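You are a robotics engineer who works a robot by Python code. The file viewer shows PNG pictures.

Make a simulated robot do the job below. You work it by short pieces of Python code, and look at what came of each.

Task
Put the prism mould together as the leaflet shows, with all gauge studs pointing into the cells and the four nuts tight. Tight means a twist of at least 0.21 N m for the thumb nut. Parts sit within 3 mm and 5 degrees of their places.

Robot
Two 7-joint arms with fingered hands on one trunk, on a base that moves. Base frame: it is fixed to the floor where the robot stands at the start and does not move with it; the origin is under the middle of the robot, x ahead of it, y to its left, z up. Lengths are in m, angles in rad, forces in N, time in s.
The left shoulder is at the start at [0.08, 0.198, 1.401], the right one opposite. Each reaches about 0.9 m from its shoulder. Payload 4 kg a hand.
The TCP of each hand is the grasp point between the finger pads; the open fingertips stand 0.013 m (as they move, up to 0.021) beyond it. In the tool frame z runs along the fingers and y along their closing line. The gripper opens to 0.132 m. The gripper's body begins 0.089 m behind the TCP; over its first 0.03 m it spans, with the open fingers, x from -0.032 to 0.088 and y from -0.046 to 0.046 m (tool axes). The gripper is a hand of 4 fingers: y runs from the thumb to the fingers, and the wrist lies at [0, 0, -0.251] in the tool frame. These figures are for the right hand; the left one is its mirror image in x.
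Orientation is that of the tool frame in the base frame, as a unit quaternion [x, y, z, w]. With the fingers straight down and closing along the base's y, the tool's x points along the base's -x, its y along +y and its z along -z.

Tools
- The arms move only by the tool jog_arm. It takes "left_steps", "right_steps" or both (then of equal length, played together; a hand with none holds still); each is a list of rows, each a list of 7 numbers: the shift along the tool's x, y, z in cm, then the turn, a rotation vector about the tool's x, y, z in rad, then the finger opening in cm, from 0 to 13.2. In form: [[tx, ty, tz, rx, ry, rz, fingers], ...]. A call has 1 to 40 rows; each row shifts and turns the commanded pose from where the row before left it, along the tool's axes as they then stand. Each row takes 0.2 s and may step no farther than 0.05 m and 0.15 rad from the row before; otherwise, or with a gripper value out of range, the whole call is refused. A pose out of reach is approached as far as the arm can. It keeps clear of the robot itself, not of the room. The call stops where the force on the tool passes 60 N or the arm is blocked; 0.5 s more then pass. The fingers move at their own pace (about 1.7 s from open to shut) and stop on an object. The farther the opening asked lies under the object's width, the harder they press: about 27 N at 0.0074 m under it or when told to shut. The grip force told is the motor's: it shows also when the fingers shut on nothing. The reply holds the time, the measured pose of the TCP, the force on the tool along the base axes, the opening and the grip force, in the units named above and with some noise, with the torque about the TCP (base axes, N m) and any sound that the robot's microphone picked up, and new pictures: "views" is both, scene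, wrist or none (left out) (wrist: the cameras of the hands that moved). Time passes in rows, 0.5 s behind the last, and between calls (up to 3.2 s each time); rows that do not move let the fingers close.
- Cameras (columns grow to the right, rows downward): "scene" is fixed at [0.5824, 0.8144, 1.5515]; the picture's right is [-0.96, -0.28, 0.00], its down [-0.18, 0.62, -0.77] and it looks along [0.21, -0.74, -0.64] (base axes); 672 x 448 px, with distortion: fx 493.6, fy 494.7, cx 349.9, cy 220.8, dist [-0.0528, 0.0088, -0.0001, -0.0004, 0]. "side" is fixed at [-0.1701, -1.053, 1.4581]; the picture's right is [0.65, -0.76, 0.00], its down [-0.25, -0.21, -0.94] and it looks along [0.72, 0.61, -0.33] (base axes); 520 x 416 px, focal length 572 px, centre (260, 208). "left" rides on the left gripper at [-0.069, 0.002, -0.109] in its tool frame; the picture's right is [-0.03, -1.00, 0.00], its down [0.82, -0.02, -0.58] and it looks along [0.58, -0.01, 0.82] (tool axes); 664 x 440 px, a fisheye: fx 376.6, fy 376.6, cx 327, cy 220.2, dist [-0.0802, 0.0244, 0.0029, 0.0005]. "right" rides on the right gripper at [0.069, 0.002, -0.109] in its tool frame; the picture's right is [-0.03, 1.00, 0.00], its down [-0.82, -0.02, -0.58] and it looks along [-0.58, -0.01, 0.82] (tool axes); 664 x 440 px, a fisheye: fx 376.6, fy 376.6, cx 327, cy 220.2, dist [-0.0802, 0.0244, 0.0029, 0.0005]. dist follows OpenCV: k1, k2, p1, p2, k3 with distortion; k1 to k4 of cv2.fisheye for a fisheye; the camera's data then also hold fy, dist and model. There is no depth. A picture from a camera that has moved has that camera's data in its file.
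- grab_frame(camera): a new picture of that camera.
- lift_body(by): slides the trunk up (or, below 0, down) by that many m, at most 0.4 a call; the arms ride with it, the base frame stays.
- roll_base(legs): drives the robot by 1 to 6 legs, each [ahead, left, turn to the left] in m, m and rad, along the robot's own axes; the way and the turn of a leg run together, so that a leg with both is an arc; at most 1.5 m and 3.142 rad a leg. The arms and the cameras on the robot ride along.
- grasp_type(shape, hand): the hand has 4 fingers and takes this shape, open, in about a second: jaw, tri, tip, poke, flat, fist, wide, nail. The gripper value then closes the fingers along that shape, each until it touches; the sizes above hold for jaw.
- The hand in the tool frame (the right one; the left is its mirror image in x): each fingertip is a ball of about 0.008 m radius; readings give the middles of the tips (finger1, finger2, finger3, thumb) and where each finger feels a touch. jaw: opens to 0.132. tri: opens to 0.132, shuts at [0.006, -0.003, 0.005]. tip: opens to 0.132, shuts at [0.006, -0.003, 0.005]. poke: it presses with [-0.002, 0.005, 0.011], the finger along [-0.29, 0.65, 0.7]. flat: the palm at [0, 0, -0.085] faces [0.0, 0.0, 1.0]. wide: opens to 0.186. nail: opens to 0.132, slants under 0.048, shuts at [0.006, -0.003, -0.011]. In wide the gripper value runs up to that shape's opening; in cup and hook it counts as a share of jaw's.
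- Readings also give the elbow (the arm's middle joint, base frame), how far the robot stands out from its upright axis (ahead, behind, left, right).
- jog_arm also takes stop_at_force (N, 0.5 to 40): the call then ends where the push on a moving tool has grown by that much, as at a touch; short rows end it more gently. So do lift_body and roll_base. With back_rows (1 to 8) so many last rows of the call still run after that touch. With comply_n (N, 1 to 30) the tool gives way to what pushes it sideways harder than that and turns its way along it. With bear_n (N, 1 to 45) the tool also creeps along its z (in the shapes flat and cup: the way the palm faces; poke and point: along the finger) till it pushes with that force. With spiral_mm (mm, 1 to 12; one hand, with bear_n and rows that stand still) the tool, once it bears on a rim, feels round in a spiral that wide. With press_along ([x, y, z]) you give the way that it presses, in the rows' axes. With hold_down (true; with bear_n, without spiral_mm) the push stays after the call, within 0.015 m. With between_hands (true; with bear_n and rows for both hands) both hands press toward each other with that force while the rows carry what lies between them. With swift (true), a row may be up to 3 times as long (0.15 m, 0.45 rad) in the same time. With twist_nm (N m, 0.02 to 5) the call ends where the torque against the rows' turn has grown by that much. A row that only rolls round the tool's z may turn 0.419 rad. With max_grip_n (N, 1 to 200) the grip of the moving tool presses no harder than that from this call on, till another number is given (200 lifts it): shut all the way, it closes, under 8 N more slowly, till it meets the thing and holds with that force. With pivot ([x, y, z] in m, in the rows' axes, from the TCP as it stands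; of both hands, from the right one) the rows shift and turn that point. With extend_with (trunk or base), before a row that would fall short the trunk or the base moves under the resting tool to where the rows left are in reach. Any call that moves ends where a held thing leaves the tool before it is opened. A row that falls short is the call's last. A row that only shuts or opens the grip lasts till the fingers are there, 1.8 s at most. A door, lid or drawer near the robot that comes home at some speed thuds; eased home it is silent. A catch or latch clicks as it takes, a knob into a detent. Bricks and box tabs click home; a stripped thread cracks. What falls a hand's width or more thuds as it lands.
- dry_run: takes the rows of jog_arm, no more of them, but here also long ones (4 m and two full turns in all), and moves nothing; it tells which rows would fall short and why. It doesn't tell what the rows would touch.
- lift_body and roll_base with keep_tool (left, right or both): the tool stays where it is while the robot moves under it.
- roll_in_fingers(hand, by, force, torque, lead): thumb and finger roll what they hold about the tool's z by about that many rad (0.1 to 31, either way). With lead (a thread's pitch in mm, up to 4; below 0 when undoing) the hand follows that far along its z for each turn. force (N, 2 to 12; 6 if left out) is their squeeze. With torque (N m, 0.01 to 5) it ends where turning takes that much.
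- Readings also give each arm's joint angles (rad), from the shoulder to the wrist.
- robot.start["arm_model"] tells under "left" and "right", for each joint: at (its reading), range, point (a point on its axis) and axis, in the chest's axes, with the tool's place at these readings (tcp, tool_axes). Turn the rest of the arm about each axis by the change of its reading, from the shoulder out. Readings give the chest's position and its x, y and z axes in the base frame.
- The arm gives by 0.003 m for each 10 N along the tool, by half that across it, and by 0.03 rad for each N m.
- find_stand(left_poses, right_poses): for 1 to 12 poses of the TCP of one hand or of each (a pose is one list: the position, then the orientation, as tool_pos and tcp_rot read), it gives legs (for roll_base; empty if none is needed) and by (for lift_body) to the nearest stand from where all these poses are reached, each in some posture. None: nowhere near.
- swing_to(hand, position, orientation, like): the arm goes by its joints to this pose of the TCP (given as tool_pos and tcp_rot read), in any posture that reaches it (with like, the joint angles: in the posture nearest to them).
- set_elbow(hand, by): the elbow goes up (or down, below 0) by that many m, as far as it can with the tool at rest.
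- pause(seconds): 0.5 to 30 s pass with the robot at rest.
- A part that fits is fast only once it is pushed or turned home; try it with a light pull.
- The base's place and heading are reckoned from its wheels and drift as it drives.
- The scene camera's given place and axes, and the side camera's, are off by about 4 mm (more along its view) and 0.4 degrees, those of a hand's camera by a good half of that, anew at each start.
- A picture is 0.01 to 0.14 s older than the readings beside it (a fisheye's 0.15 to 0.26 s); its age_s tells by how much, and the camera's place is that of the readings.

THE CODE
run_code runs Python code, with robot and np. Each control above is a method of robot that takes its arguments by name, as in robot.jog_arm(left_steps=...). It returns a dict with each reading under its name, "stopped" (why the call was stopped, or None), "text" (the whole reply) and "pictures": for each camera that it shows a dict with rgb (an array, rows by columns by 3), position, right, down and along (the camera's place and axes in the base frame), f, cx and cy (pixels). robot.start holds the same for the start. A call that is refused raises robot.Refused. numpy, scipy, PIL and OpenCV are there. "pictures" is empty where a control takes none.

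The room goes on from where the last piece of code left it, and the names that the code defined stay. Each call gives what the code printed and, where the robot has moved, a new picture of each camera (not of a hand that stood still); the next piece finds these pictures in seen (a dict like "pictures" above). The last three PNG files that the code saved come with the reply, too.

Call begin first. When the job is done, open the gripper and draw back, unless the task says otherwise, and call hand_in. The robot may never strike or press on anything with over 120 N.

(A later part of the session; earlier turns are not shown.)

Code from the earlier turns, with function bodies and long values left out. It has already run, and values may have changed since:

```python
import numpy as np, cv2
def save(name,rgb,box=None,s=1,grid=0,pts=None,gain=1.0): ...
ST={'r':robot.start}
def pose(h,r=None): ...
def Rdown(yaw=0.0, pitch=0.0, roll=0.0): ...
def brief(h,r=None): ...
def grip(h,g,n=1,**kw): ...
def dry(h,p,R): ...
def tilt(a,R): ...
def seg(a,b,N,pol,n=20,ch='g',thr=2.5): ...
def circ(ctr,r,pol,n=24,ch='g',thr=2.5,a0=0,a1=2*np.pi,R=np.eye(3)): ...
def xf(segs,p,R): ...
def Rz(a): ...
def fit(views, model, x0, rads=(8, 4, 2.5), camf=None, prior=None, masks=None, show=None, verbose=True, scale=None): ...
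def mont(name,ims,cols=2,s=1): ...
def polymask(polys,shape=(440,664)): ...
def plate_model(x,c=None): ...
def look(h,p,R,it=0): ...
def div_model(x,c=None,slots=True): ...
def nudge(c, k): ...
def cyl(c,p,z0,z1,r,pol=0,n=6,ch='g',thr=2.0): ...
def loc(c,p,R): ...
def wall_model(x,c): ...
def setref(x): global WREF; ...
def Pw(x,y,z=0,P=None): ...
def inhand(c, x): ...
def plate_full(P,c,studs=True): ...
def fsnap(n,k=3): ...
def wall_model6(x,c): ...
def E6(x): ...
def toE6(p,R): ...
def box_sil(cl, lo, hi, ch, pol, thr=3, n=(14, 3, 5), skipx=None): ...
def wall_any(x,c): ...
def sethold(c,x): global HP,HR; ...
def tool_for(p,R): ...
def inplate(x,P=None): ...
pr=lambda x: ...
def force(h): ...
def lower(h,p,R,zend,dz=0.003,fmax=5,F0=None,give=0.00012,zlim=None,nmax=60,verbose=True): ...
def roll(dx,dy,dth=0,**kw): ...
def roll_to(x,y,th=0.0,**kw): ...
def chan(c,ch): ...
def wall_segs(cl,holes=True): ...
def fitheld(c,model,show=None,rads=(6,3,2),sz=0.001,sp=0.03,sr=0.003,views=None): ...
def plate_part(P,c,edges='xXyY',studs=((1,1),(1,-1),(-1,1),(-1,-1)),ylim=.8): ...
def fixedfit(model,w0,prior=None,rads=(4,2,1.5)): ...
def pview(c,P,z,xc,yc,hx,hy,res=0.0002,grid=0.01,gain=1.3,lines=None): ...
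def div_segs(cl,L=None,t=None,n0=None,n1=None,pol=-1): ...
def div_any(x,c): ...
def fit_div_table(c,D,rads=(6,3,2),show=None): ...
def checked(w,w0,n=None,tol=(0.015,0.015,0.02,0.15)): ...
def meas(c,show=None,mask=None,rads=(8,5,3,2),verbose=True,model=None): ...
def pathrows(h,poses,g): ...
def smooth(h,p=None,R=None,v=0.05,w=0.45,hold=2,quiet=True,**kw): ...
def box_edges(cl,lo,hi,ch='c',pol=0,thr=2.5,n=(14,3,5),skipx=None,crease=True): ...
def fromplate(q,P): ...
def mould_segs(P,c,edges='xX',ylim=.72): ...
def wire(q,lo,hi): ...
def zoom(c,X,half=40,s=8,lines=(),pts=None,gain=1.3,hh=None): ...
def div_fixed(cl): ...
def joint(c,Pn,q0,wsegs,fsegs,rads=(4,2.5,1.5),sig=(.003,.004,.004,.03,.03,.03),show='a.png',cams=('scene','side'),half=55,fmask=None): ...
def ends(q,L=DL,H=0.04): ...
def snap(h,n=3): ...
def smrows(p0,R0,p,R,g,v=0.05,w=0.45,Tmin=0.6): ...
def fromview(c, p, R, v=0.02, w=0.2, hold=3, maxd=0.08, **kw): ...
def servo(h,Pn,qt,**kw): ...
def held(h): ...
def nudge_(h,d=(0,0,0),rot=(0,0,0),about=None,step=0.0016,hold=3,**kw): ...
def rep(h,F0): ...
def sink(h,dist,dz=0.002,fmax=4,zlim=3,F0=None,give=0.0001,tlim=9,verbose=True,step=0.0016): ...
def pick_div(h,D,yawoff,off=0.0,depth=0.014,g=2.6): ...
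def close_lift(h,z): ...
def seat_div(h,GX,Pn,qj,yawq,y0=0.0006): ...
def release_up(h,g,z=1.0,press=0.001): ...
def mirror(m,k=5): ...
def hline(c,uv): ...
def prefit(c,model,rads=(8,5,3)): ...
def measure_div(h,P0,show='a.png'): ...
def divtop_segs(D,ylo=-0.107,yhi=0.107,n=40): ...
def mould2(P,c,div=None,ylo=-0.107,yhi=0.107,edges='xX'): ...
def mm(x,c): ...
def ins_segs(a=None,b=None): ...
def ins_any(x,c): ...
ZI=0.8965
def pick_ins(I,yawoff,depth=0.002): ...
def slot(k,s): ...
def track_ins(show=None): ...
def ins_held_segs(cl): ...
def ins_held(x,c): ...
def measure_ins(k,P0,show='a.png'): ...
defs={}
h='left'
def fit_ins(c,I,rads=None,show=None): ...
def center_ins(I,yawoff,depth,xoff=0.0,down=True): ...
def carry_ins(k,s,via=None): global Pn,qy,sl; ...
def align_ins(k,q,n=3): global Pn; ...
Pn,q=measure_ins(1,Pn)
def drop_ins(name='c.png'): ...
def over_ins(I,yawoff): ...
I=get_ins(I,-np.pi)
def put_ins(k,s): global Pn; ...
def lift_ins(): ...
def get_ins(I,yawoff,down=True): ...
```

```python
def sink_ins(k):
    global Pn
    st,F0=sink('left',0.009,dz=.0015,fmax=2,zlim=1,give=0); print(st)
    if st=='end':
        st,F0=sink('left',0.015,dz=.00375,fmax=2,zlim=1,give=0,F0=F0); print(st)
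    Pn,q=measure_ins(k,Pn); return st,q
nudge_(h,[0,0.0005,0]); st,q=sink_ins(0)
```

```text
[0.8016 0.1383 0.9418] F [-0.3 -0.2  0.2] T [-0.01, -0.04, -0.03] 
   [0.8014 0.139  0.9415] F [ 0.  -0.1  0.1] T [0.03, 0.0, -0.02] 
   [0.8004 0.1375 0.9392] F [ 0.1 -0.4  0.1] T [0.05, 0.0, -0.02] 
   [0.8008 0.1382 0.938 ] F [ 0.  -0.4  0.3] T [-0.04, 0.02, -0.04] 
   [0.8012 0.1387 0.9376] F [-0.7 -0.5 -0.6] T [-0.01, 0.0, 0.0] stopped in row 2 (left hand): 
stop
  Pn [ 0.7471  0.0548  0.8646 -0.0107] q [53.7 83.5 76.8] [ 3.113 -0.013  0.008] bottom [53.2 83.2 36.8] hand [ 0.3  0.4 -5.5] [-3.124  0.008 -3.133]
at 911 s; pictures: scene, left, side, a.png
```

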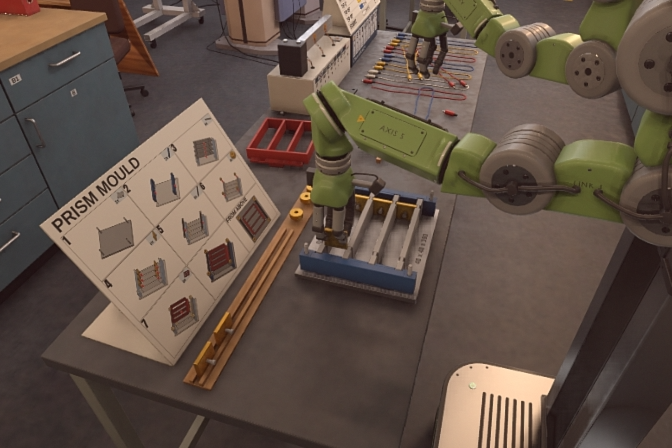

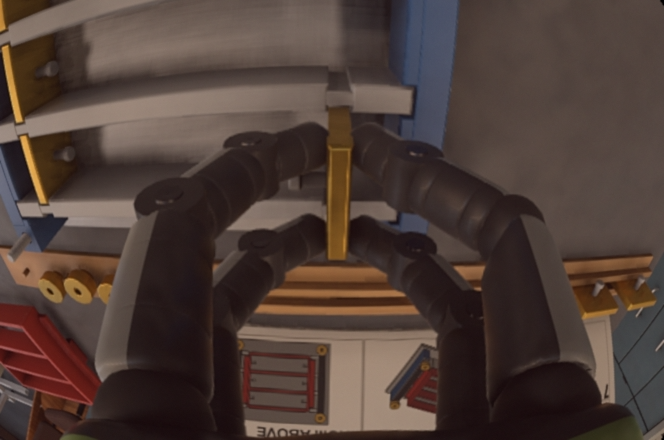

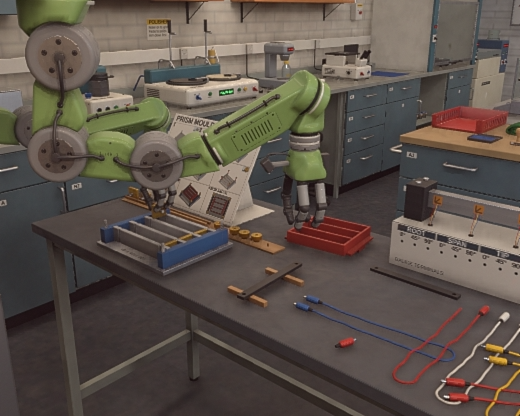

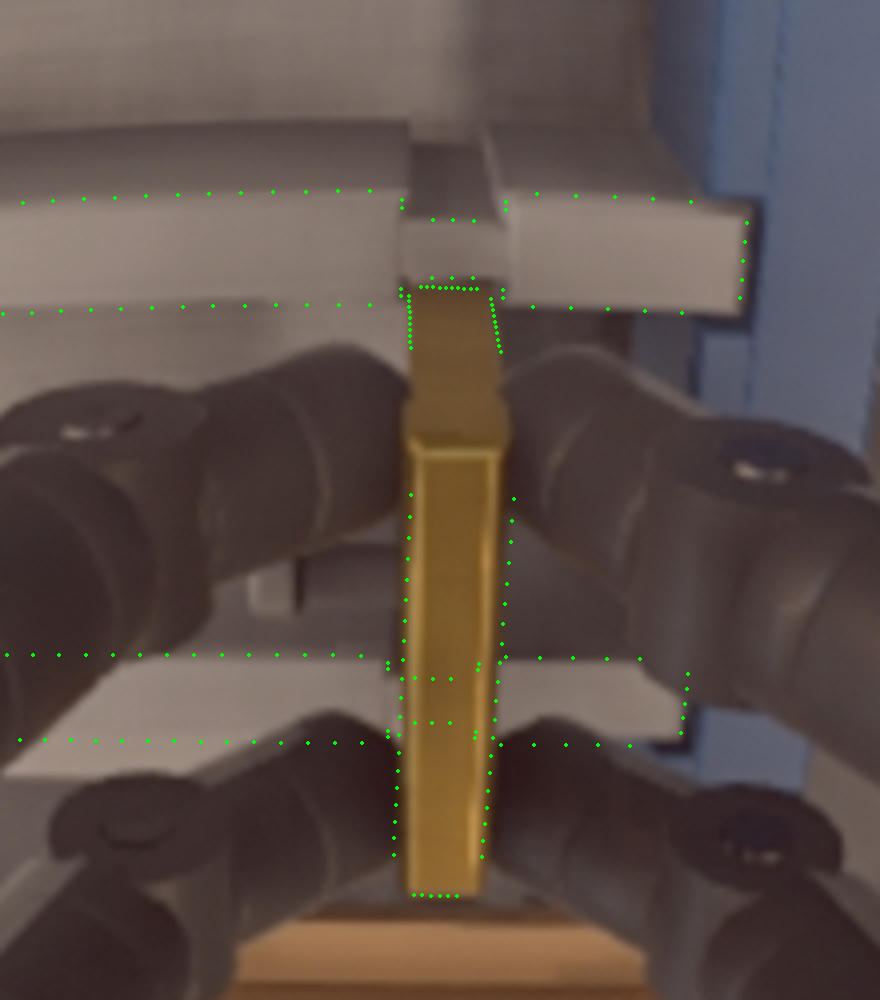

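```python
nudge_(h,[-0.0004,0.0003,0])
st,F0=sink(h,0.004,dz=.002,fmax=2.5,zlim=1,give=0); print(st)
if st=='end':
    st,F0=sink(h,0.012,dz=.004,fmax=2.5,zlim=1,give=0,F0=F0); print(st)
Pn,q=measure_ins(0,Pn)
```

```text
[0.8001 0.1391 0.9343] F [ 0.8 -0.2  0.6] T [-0.05, 0.04, -0.03] 
   [0.8016 0.14   0.9332] F [-0.4 -0.8  0.5] T [-0.02, 0.0, -0.04] 
end
   [0.8002 0.139  0.9297] F [0.3 0.2 0.2] T [-0.02, 0.01, -0.01] 
   [0.8013 0.1392 0.9253] F [ 0.6 -0.3 -0.4] T [-0.01, 0.0, -0.04] 
   [0.8006 0.139  0.9217] F [0.8 0.1 0. ] T [0.03, -0.04, 0.0] 
end
  Pn [ 0.7469  0.056   0.865  -0.0093] q [53.3 83.6 61.7] [ 3.104 -0.013  0.02 ] bottom [52.7 82.8 21.7] hand [ 0.2  0.4 -5.4] [-3.117  0.008 -3.121]
at 920 s; pictures: scene, left, side, a.png
```

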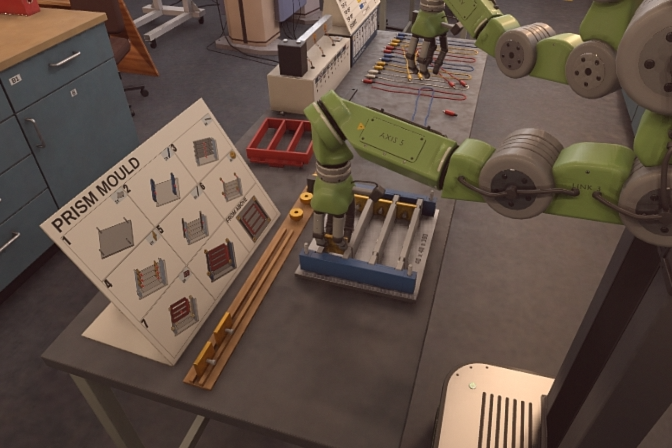

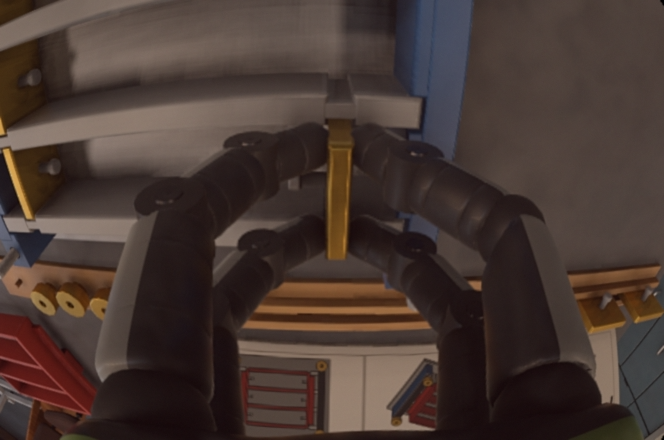

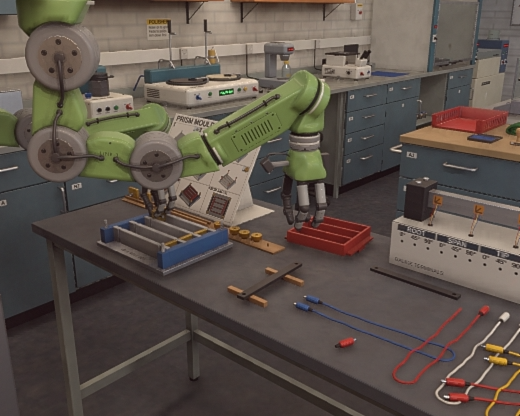

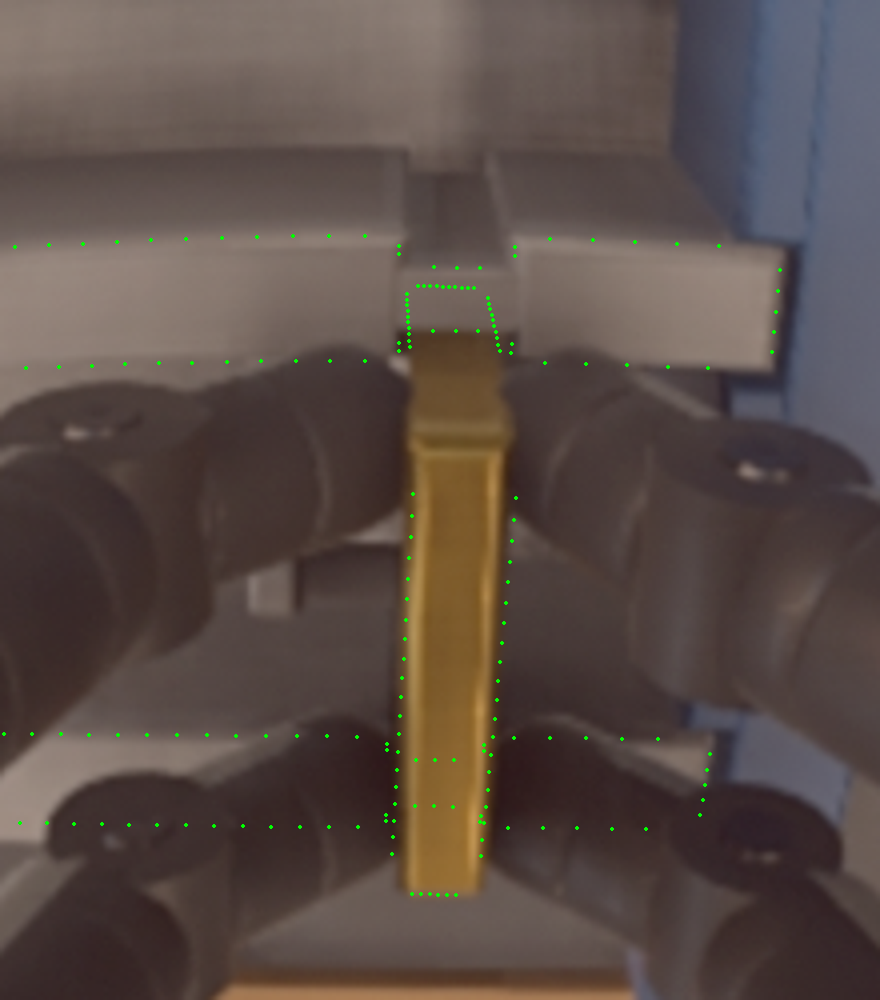

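```python
drop_ins()
dry(h,[0.696,0.14,0.92],Rdown(np.pi))
I=np.array([0.931,0.362,ZI,1.555]); over_ins(I,0.0); brief(h); I=get_ins(I,0.0)
q=carry_ins(1,1)
```

```text
every row is in reach
left fingertips at the last pose, as now bent (base frame): [[0.678, 0.126, 0.914], [0.714, 0.126, 0.914], [0.714, 0.156, 0.914], [0.678, 0.156, 0.914]]
left t 929.0 pos [0.9323 0.3635 0.9639] yaw 89.1 z [-0.    -0.003 -1.   ] F [-0.4, 0.8, -0.4] T [-0.01, -0.01, 0.0] gap 0.0208 grip 0.1 stop None
    left joints allow a turn about the tool's z of: [0.524, -5.76]
  err tool [ 0.1  0.7 -0.5] [ 0.001 -0.    -0.   ]
  I [0.9304 0.3641 0.8964 1.5528]
  gap 0.0034 4.9 [[-0.0183, 0.0033, 0.0055], [0.0183, 0.0036, 0.0059], [0.0181, -0.0049, 0.0047], [-0.0189, -0.0045, 0.0056]]
  t 937.5 hand [ 0.2 -1.  -5.4] [ 3.135  0.001 -3.142] gap 0.0034 4.7 F [ 0.16 -0.1  -1.45]
  t 940.4 hand [ 0.1 -0.4 -5.5] [ 3.135  0.    -3.141] gap 0.0035 4.4 F [-0.18  0.26 -1.37]
  target [0.7479 0.1388 0.9714] 178.7234195528822
  Pn [ 0.7479  0.0548  0.8666 -0.0126] q [-1.  83.6 90.7] [-3.136 -0.003  0.003] bottom [-1.1 83.5 50.7] hand [ 0.2 -0.9 -5.5] [ 3.128  0.002 -3.137]
  Pn [ 0.7455  0.0564  0.8663 -0.0121] q [ 2.2 83.4 83.1] [-3.137  0.002 -0.002] bottom [ 2.3 83.5 43.1] hand [ 0.2 -0.9 -5.5] [ 3.127  0.003 -3.138]
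  slot [ 0.5 84. ] 3.14
at 952 s; pictures: scene, left, side, c.png, b.png, a.png
```

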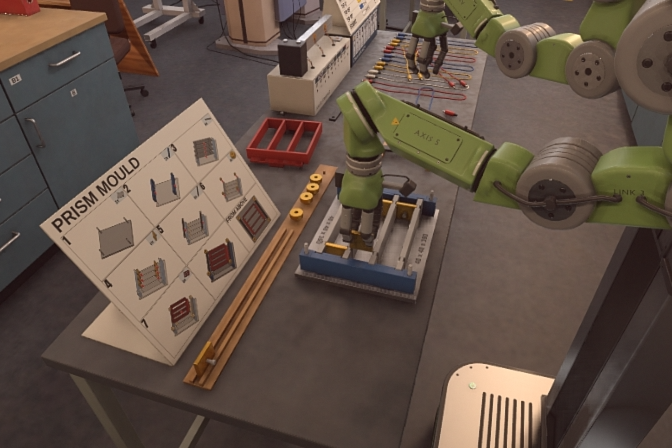

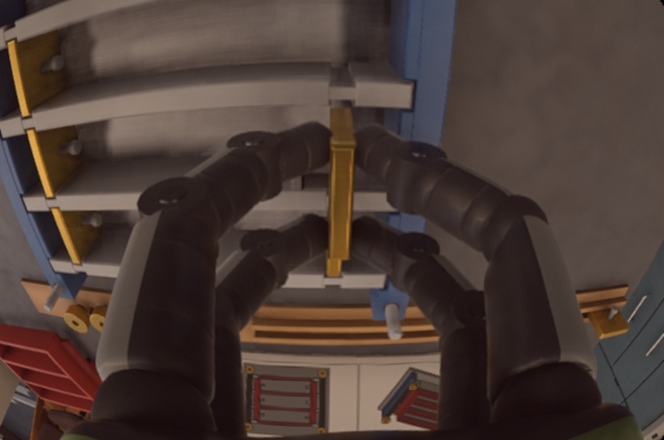

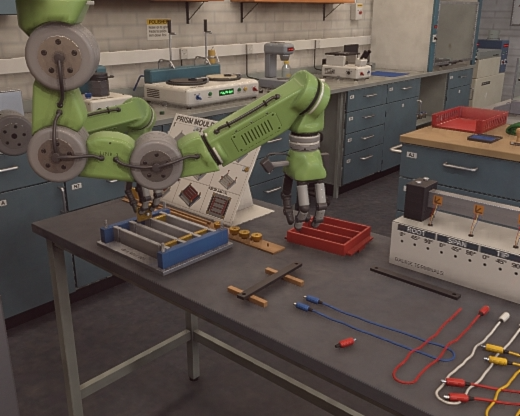

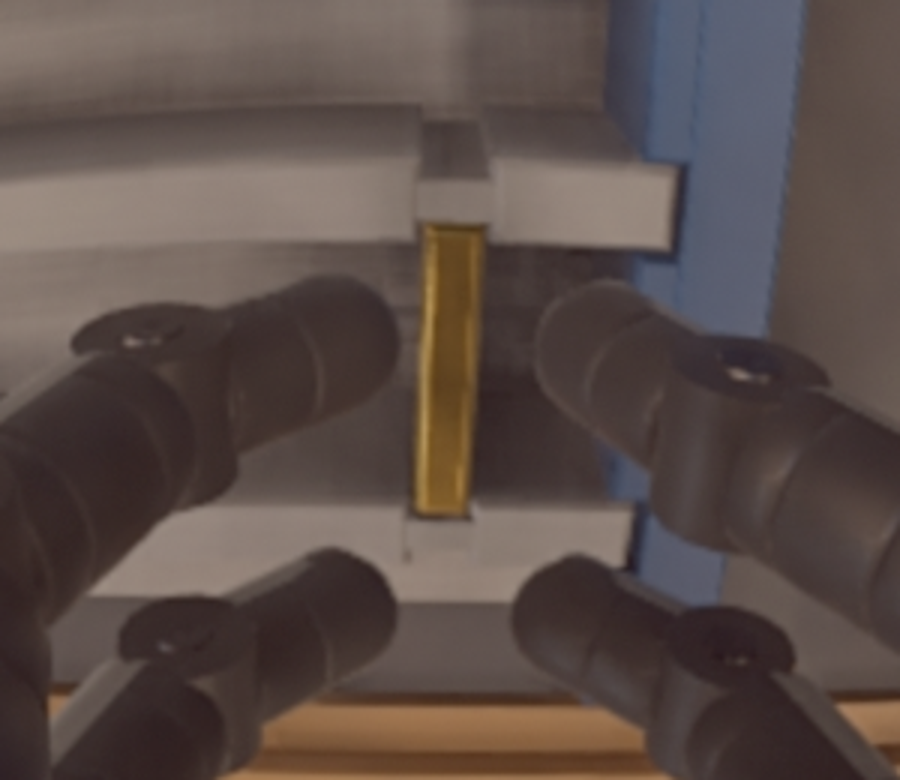

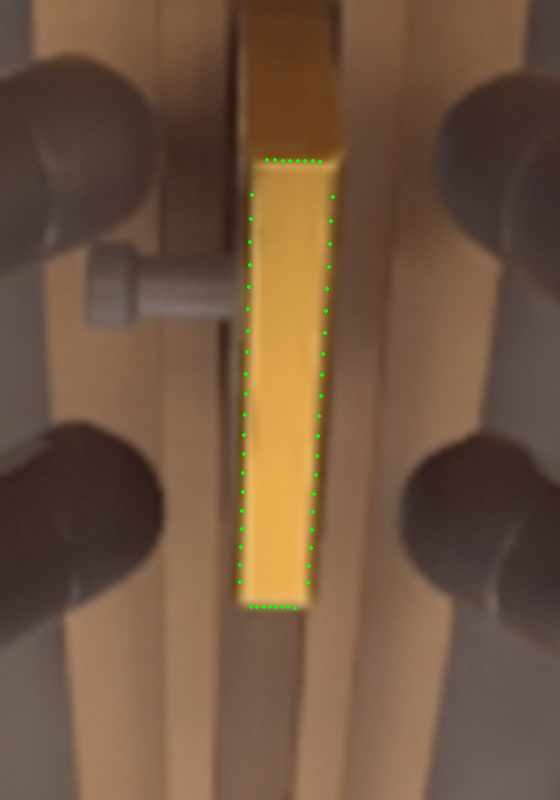

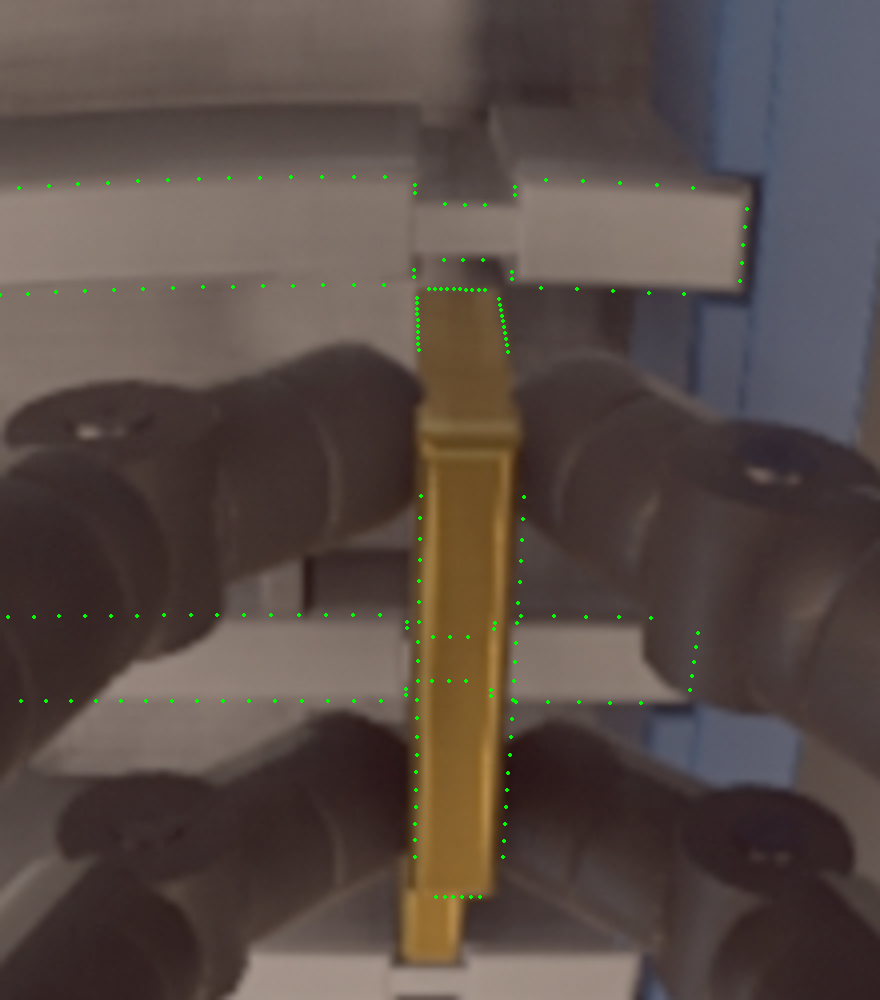

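```python
def sink_ins(k):
    global Pn
    st,F0=sink('left',0.009,dz=.0015,fmax=2.5,zlim=1,give=0); print(st)
    if st=='end':
        st,F0=sink('left',0.014,dz=.0035,fmax=2.5,zlim=1.1,give=0,F0=F0); print(st)
    Pn,q=measure_ins(k,Pn); return st,q
q=align_ins(1,q); st,q=sink_ins(1)
```

```text
Pn [ 0.7472  0.0548  0.8662 -0.0124] q [ 0.4 83.8 82.8] [3.136 0.001 0.001] bottom [ 0.4 83.8 42.8] hand [ 0.2 -0.9 -5.5] [ 3.129  0.003 -3.137]
   [0.7476 0.1383 0.9424] F [ 0.  -0.2 -0.1] T [0.0, -0.01, -0.05] 
   [0.7476 0.1393 0.9405] F [ 0.2 -0.1 -0.3] T [-0.01, -0.02, -0.07] 
   [0.7481 0.1378 0.9397] F [-0.1 -0.4 -0.1] T [0.0, 0.04, 0.03] 
   [0.748  0.1385 0.9371] F [ 0.7 -0.2  0.2] T [0.02, -0.01, 0.0] 
   [0.748  0.1386 0.9359] F [ 1.1 -0.3  0.3] T [-0.02, -0.07, 0.02] 
   [0.7479 0.1399 0.9332] F [ 0.5  0.1 -0.5] T [0.0, 0.0, 0.0] 
end
   [0.7487 0.1381 0.9316] F [ 1.2 -0.1 -0.3] T [0.03, 0.01, 0.0] 
   [0.747  0.1393 0.9275] F [ 0.2 -0.  -0.5] T [-0.01, 0.0, -0.02] 
   [0.748  0.1397 0.9249] F [ 0.1 -0.1 -0.2] T [-0.01, 0.0, -0.01] 
   [0.7484 0.1387 0.9214] F [0.7 0.1 0.4] T [0.03, -0.02, -0.04] 
end
  Pn [ 0.7473  0.0555  0.8658 -0.0106] q [-0.2 83.7 60.5] [ 3.13  -0.     0.002] bottom [-0.2 83.6 20.5] hand [-0.5 -0.9 -5.5] [ 3.134  0.003 -3.133]
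at 966 s; pictures: scene, left, side, a.png
```

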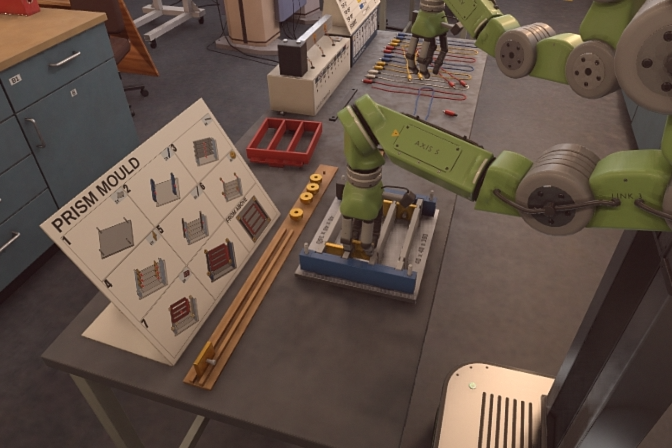

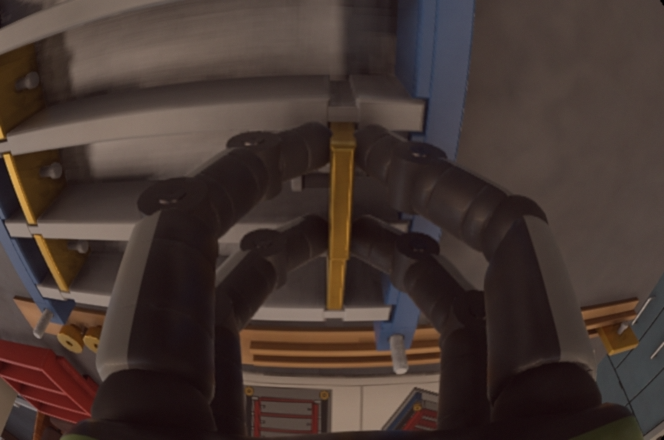

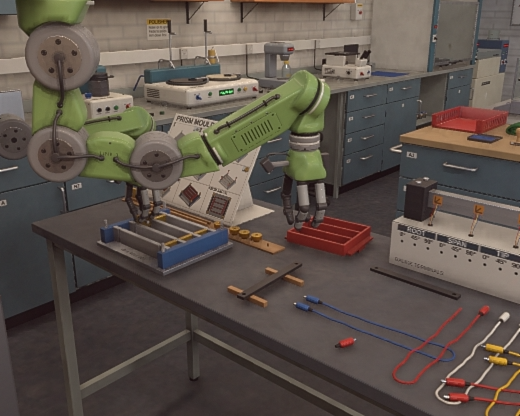

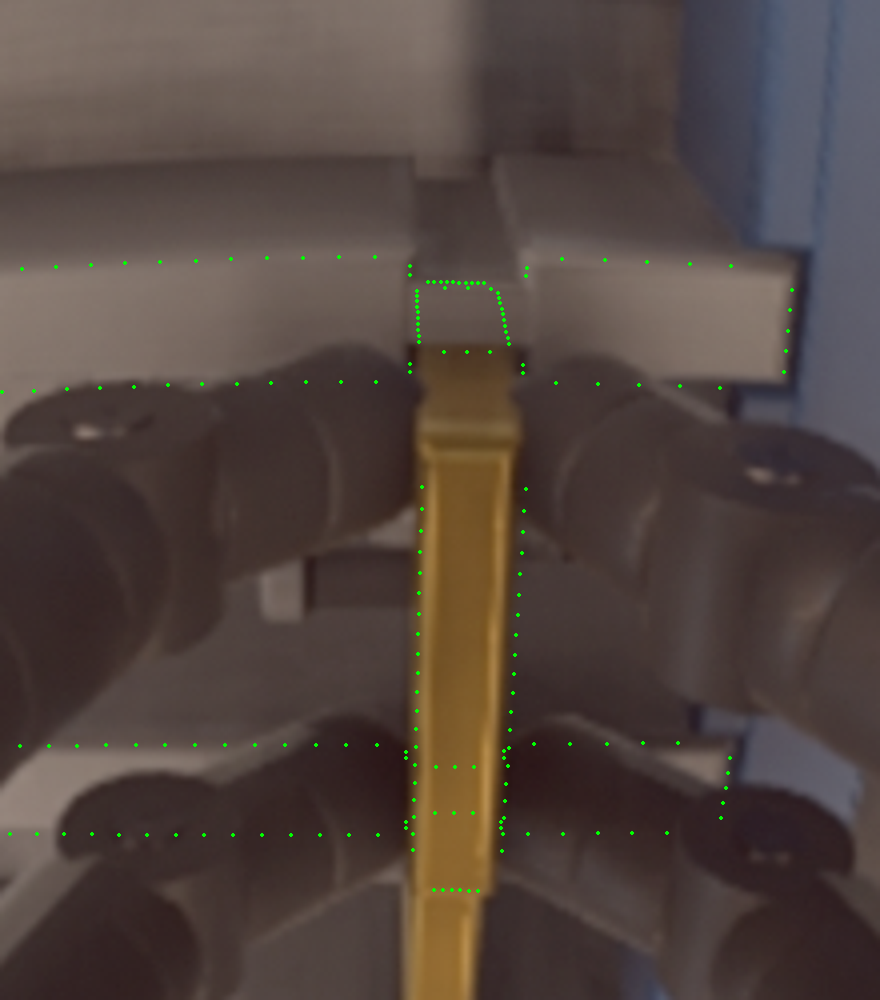

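```python
drop_ins()
I=np.array([0.9315,0.427,ZI,1.553]); over_ins(I,0.0); brief(h); I=get_ins(I,0.0)
q=carry_ins(2,1)
```

```text
left t 975.3 pos [0.9317 0.427  0.9627] yaw 89.2 z [-0.001 -0.01  -1.   ] F [-0.3, 0.6, 0.8] T [-0.02, 0.01, 0.01] gap 0.0206 grip 0.0 stop None
    left joints allow a turn about the tool's z of: [0.349, -5.76]
  err tool [ 0.2  0.1 -0.7] [-0.003  0.    -0.002]
  I [0.9312 0.4286 0.8964 1.5532]
  gap 0.0046 5.2 [[-0.0187, 0.0049, 0.0049], [0.0175, 0.0038, 0.0043], [0.0191, -0.0045, 0.0057], [-0.018, -0.0031, 0.005]]
  t 984.4 hand [ 0.3  0.7 -5.5] [ 3.121 -0.003 -3.141] gap 0.0046 4.8 F [-0.19  0.06 -0.95]
  t 987.3 hand [ 0.3  0.7 -5.4] [ 3.12  -0.003 -3.141] gap 0.0046 4.5 F [ 0.18  0.21 -1.23]
  target [0.696  0.1405 0.9715] 178.22690759900547
  Pn [ 0.7466  0.0549  0.8644 -0.0123] q [-52.2  84.2  90.4] [ 3.138 -0.001 -0.014] bottom [-52.2  84.8  50.4] hand [ 0.1  0.6 -5.3] [ 3.126 -0.005  3.124]
  Pn [ 0.7485  0.055   0.8661 -0.0142] q [-51.2  84.1  83.3] [-3.141  0.003  0.004] bottom [-51.1  84.   43.3] hand [ 0.1  0.4 -5.3] [ 3.13  -0.006  3.127]
  slot [-51.4  84. ] 3.146
at 1001 s; pictures: scene, left, side, c.png, b.png, a.png
```

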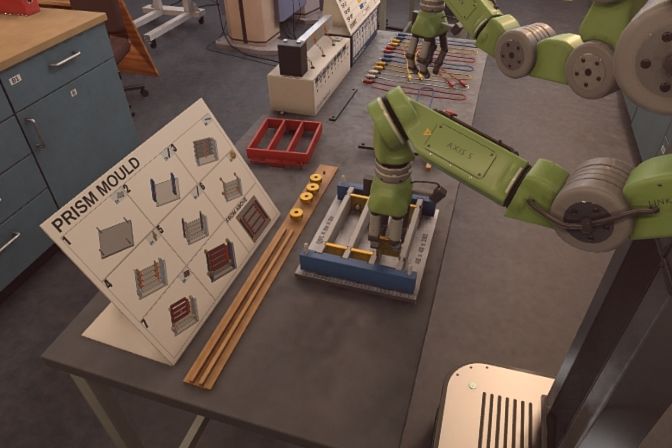

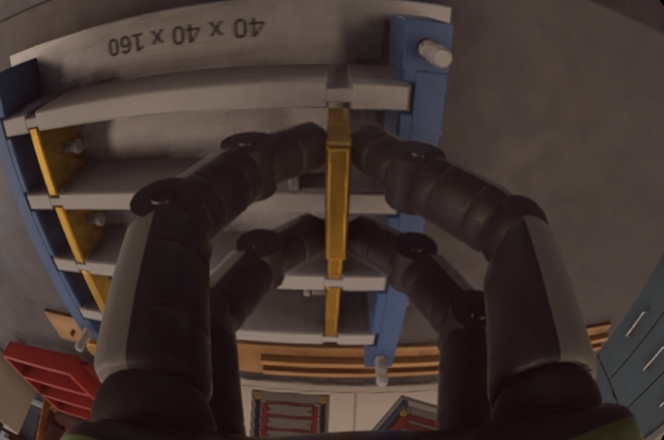

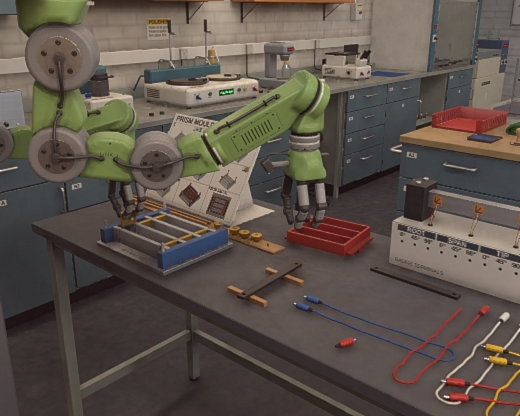

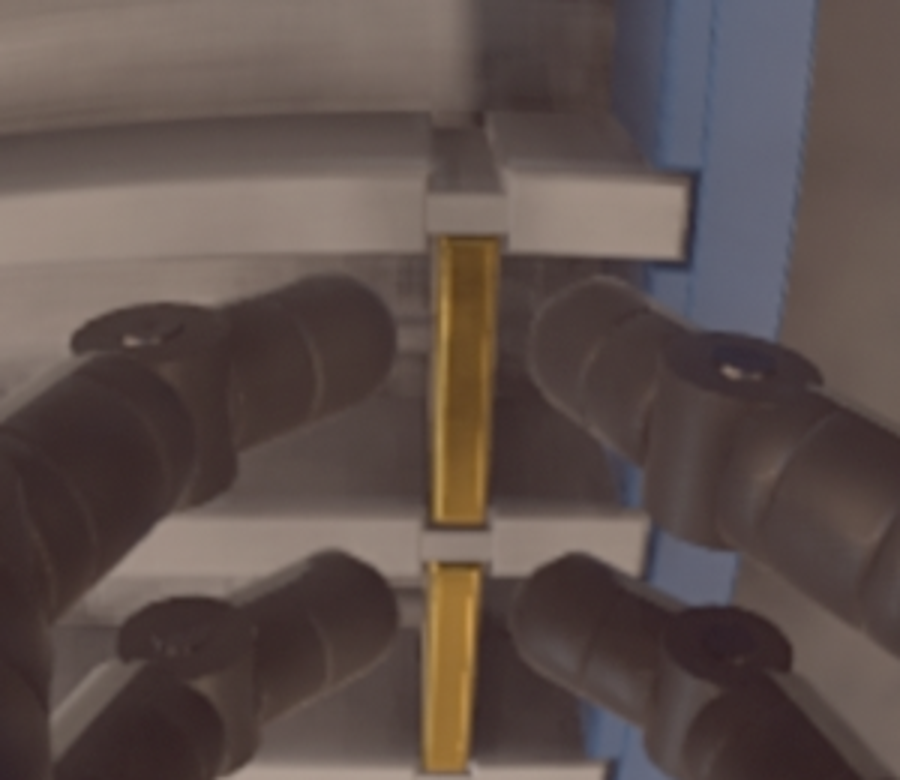

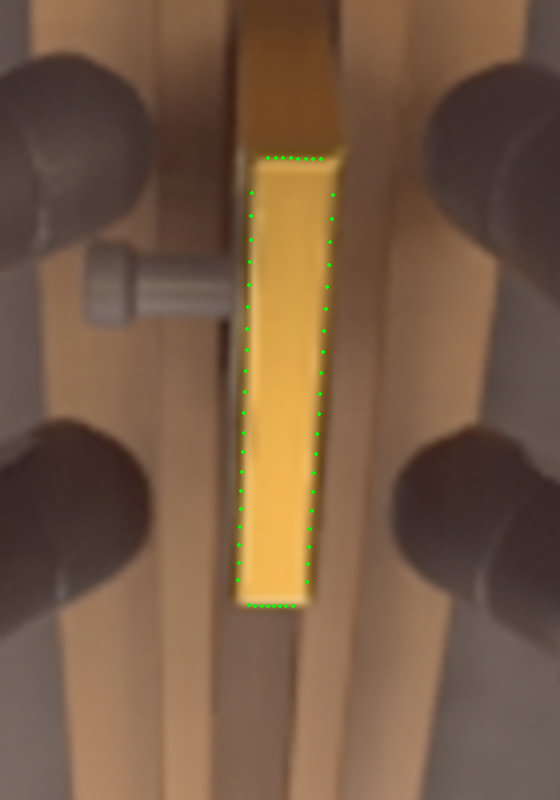

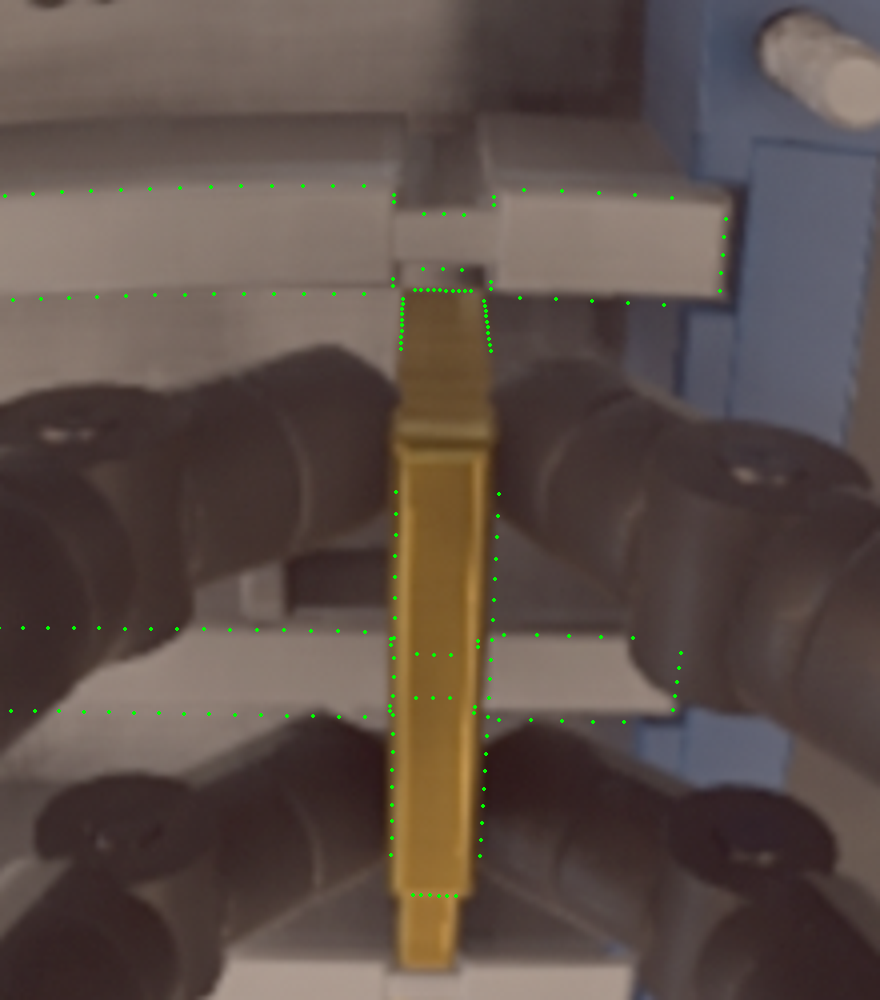

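```python
st,q=sink_ins(2)
if st=='end' and q[2]<0.064:
    drop_ins()
    smooth(h,[0.76,0.055,1.04],Rdown(np.pi),v=0.08); grip(h,13.0,quiet=True)
    c=snap(h); save('a.png',c['rgb'],s=1.6,gain=1.4)
```

```text
[0.6974 0.1409 0.9431] F [-0.   0.2  0.1] T [0.02, 0.0, -0.03] 
   [0.6963 0.1397 0.9417] F [0.6 0.  0.2] T [-0.02, 0.01, 0.0] 
   [0.6971 0.1404 0.9393] F [ 0.1 -0.4  0.1] T [-0.02, 0.01, 0.02] 
   [0.6981 0.1403 0.9376] F [0.3 0.2 0.4] T [0.02, 0.02, 0.0] 
   [0.6972 0.1416 0.9372] F [-0.1 -0.2 -0.1] T [0.0, -0.02, 0.01] 
   [0.6964 0.1399 0.9353] F [ 0.1 -0.1  0.4] T [0.02, -0.03, 0.01] 
end
   [0.6972 0.1415 0.9324] F [-0.5  0.2 -0.5] T [0.02, 0.03, -0.01] 
   [0.6961 0.141  0.9283] F [0.6 0.2 0.4] T [0.03, 0.04, 0.03] 
   [0.6972 0.141  0.9258] F [-0.7  0.4  0.4] T [0.01, 0.04, -0.02] 
   [0.697  0.1398 0.9219] F [0.2 0.1 0.1] T [0.0, -0.01, 0.0] 
end
  Pn [ 0.7472  0.0546  0.8655 -0.0139] q [-52.2  84.1  60.8] [3.11  0.003 0.009] bottom [-52.1  83.8  20.8] hand [-0.4  0.5 -5.2] [-3.12  -0.004  3.132]
at 1022 s; pictures: scene, left, side, c.png, a.png
```

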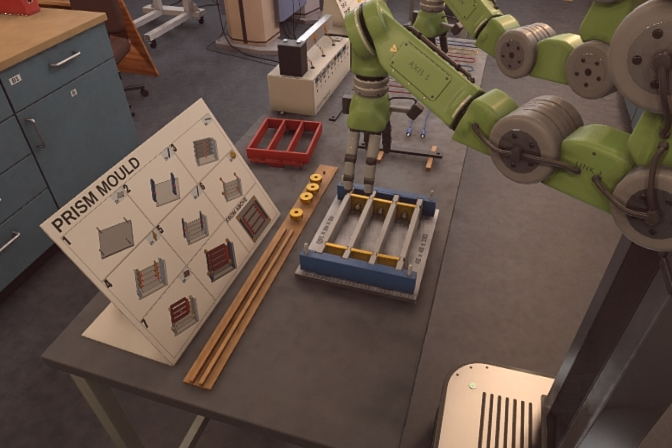

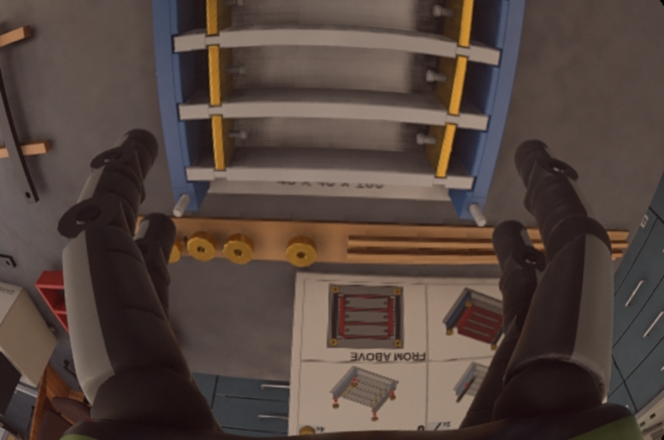

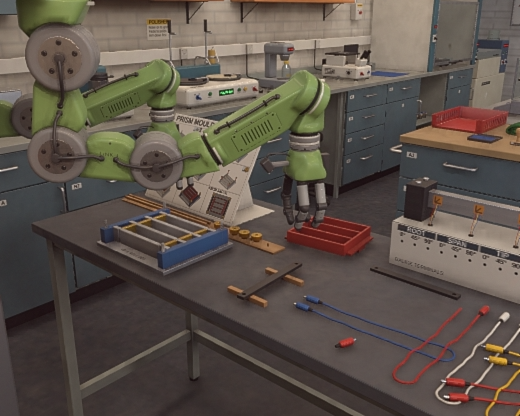

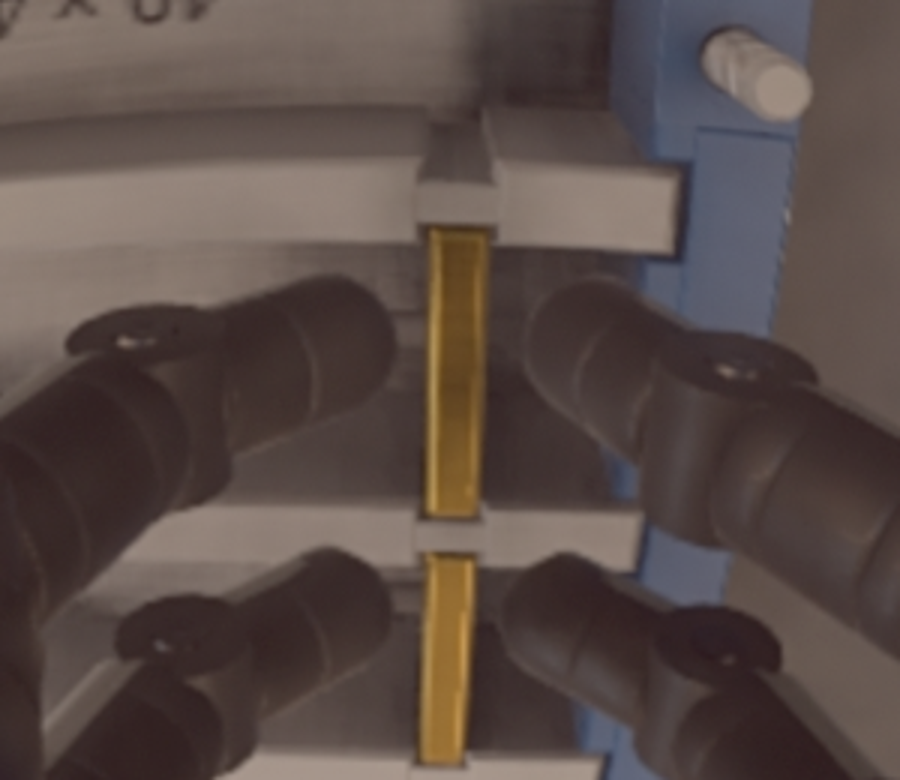

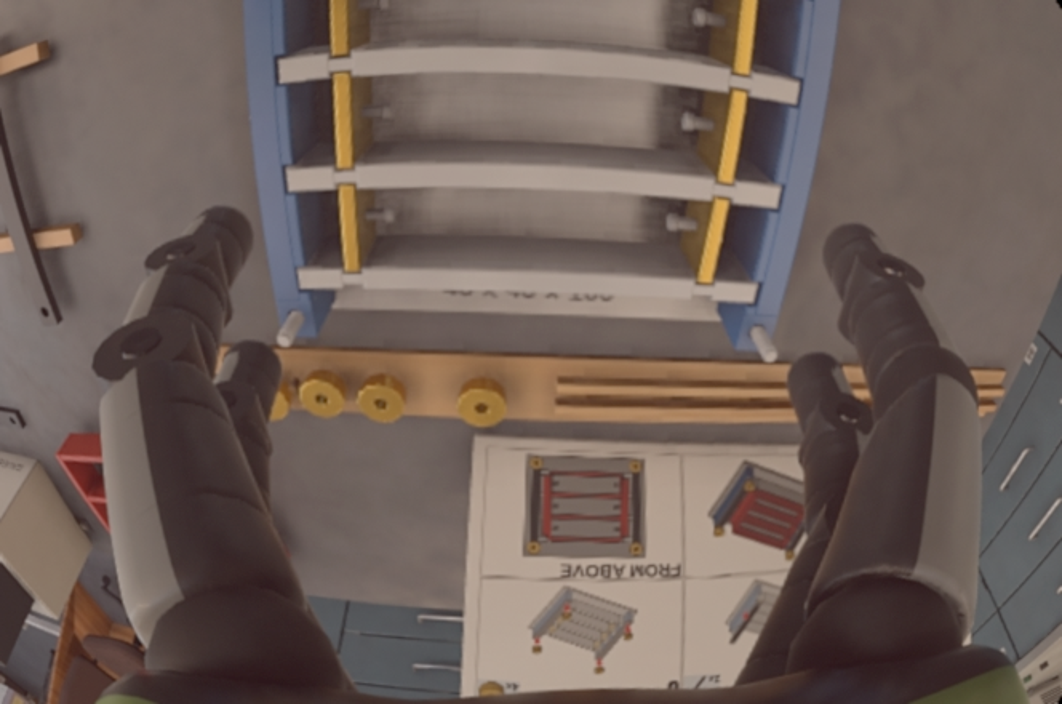

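```python
grip('left',4.0,quiet=True)
smooth('left',[0.78,0.40,1.06],Rdown(-np.pi+0.5),v=0.13)
smooth('left',[0.53,0.69,1.06],Rdown(-np.pi+1.1),v=0.13); brief('left')
h='right'; grip(h,4.0,quiet=True)
smooth(h,[0.76,-0.305,0.96],Rdown(0.03),v=0.1); brief(h)
c=snap(h); save('a.png',c['rgb'],s=1.6,gain=1.4)
cs=fsnap('side'); zoom(cs,[0.76,-0.305,0.87],60,8,hh=40).save('b.png')
cz=fsnap('scene'); zoom(cz,[0.76,-0.305,0.87],60,8,hh=40).save('c.png')
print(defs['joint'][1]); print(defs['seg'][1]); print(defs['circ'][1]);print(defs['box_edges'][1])
```

```text
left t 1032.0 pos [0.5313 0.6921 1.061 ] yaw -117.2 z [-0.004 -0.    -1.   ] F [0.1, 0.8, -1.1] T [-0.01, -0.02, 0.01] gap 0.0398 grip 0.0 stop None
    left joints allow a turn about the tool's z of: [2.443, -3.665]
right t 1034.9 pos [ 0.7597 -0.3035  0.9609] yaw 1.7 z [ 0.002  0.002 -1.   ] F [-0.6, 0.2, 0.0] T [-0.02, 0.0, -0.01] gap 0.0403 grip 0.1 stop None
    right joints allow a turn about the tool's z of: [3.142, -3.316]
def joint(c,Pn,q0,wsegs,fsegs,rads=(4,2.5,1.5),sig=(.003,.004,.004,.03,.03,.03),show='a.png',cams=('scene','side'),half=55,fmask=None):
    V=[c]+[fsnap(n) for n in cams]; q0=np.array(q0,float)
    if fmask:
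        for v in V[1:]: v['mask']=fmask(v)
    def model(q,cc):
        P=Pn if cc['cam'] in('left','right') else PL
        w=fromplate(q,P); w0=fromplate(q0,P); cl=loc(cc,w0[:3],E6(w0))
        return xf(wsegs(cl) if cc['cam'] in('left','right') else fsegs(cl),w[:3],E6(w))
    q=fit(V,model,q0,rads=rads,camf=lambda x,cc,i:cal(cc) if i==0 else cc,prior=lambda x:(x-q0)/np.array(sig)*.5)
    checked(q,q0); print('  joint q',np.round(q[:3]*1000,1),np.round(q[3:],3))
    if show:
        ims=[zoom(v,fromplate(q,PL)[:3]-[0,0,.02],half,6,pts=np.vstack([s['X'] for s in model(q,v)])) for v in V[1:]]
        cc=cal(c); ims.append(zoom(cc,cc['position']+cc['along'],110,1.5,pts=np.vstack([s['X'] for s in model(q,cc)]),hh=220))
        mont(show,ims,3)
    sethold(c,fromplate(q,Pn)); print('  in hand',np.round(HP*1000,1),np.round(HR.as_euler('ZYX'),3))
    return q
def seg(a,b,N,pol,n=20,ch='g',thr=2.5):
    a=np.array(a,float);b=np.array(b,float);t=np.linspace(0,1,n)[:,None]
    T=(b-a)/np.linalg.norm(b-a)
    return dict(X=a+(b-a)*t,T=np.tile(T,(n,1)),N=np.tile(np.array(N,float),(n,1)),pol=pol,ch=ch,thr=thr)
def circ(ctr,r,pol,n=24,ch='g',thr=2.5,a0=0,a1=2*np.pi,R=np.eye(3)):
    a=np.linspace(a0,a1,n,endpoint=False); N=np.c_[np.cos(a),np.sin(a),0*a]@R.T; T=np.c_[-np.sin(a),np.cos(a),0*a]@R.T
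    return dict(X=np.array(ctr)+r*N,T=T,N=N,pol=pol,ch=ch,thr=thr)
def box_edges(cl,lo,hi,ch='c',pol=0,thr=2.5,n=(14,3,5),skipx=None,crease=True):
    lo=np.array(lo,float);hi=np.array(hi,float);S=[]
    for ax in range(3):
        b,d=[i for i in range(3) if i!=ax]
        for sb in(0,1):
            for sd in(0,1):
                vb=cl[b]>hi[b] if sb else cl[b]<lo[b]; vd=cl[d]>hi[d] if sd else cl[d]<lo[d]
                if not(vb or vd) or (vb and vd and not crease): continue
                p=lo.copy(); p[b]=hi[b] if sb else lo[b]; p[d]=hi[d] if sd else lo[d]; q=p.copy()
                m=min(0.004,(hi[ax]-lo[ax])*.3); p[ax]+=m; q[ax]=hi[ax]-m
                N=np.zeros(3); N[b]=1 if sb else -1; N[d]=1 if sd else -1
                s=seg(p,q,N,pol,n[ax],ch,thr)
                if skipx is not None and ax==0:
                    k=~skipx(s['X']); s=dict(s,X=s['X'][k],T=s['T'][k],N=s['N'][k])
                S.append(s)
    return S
at 1035 s; pictures: scene, right, left, side, a.png, b.png, c.png
```

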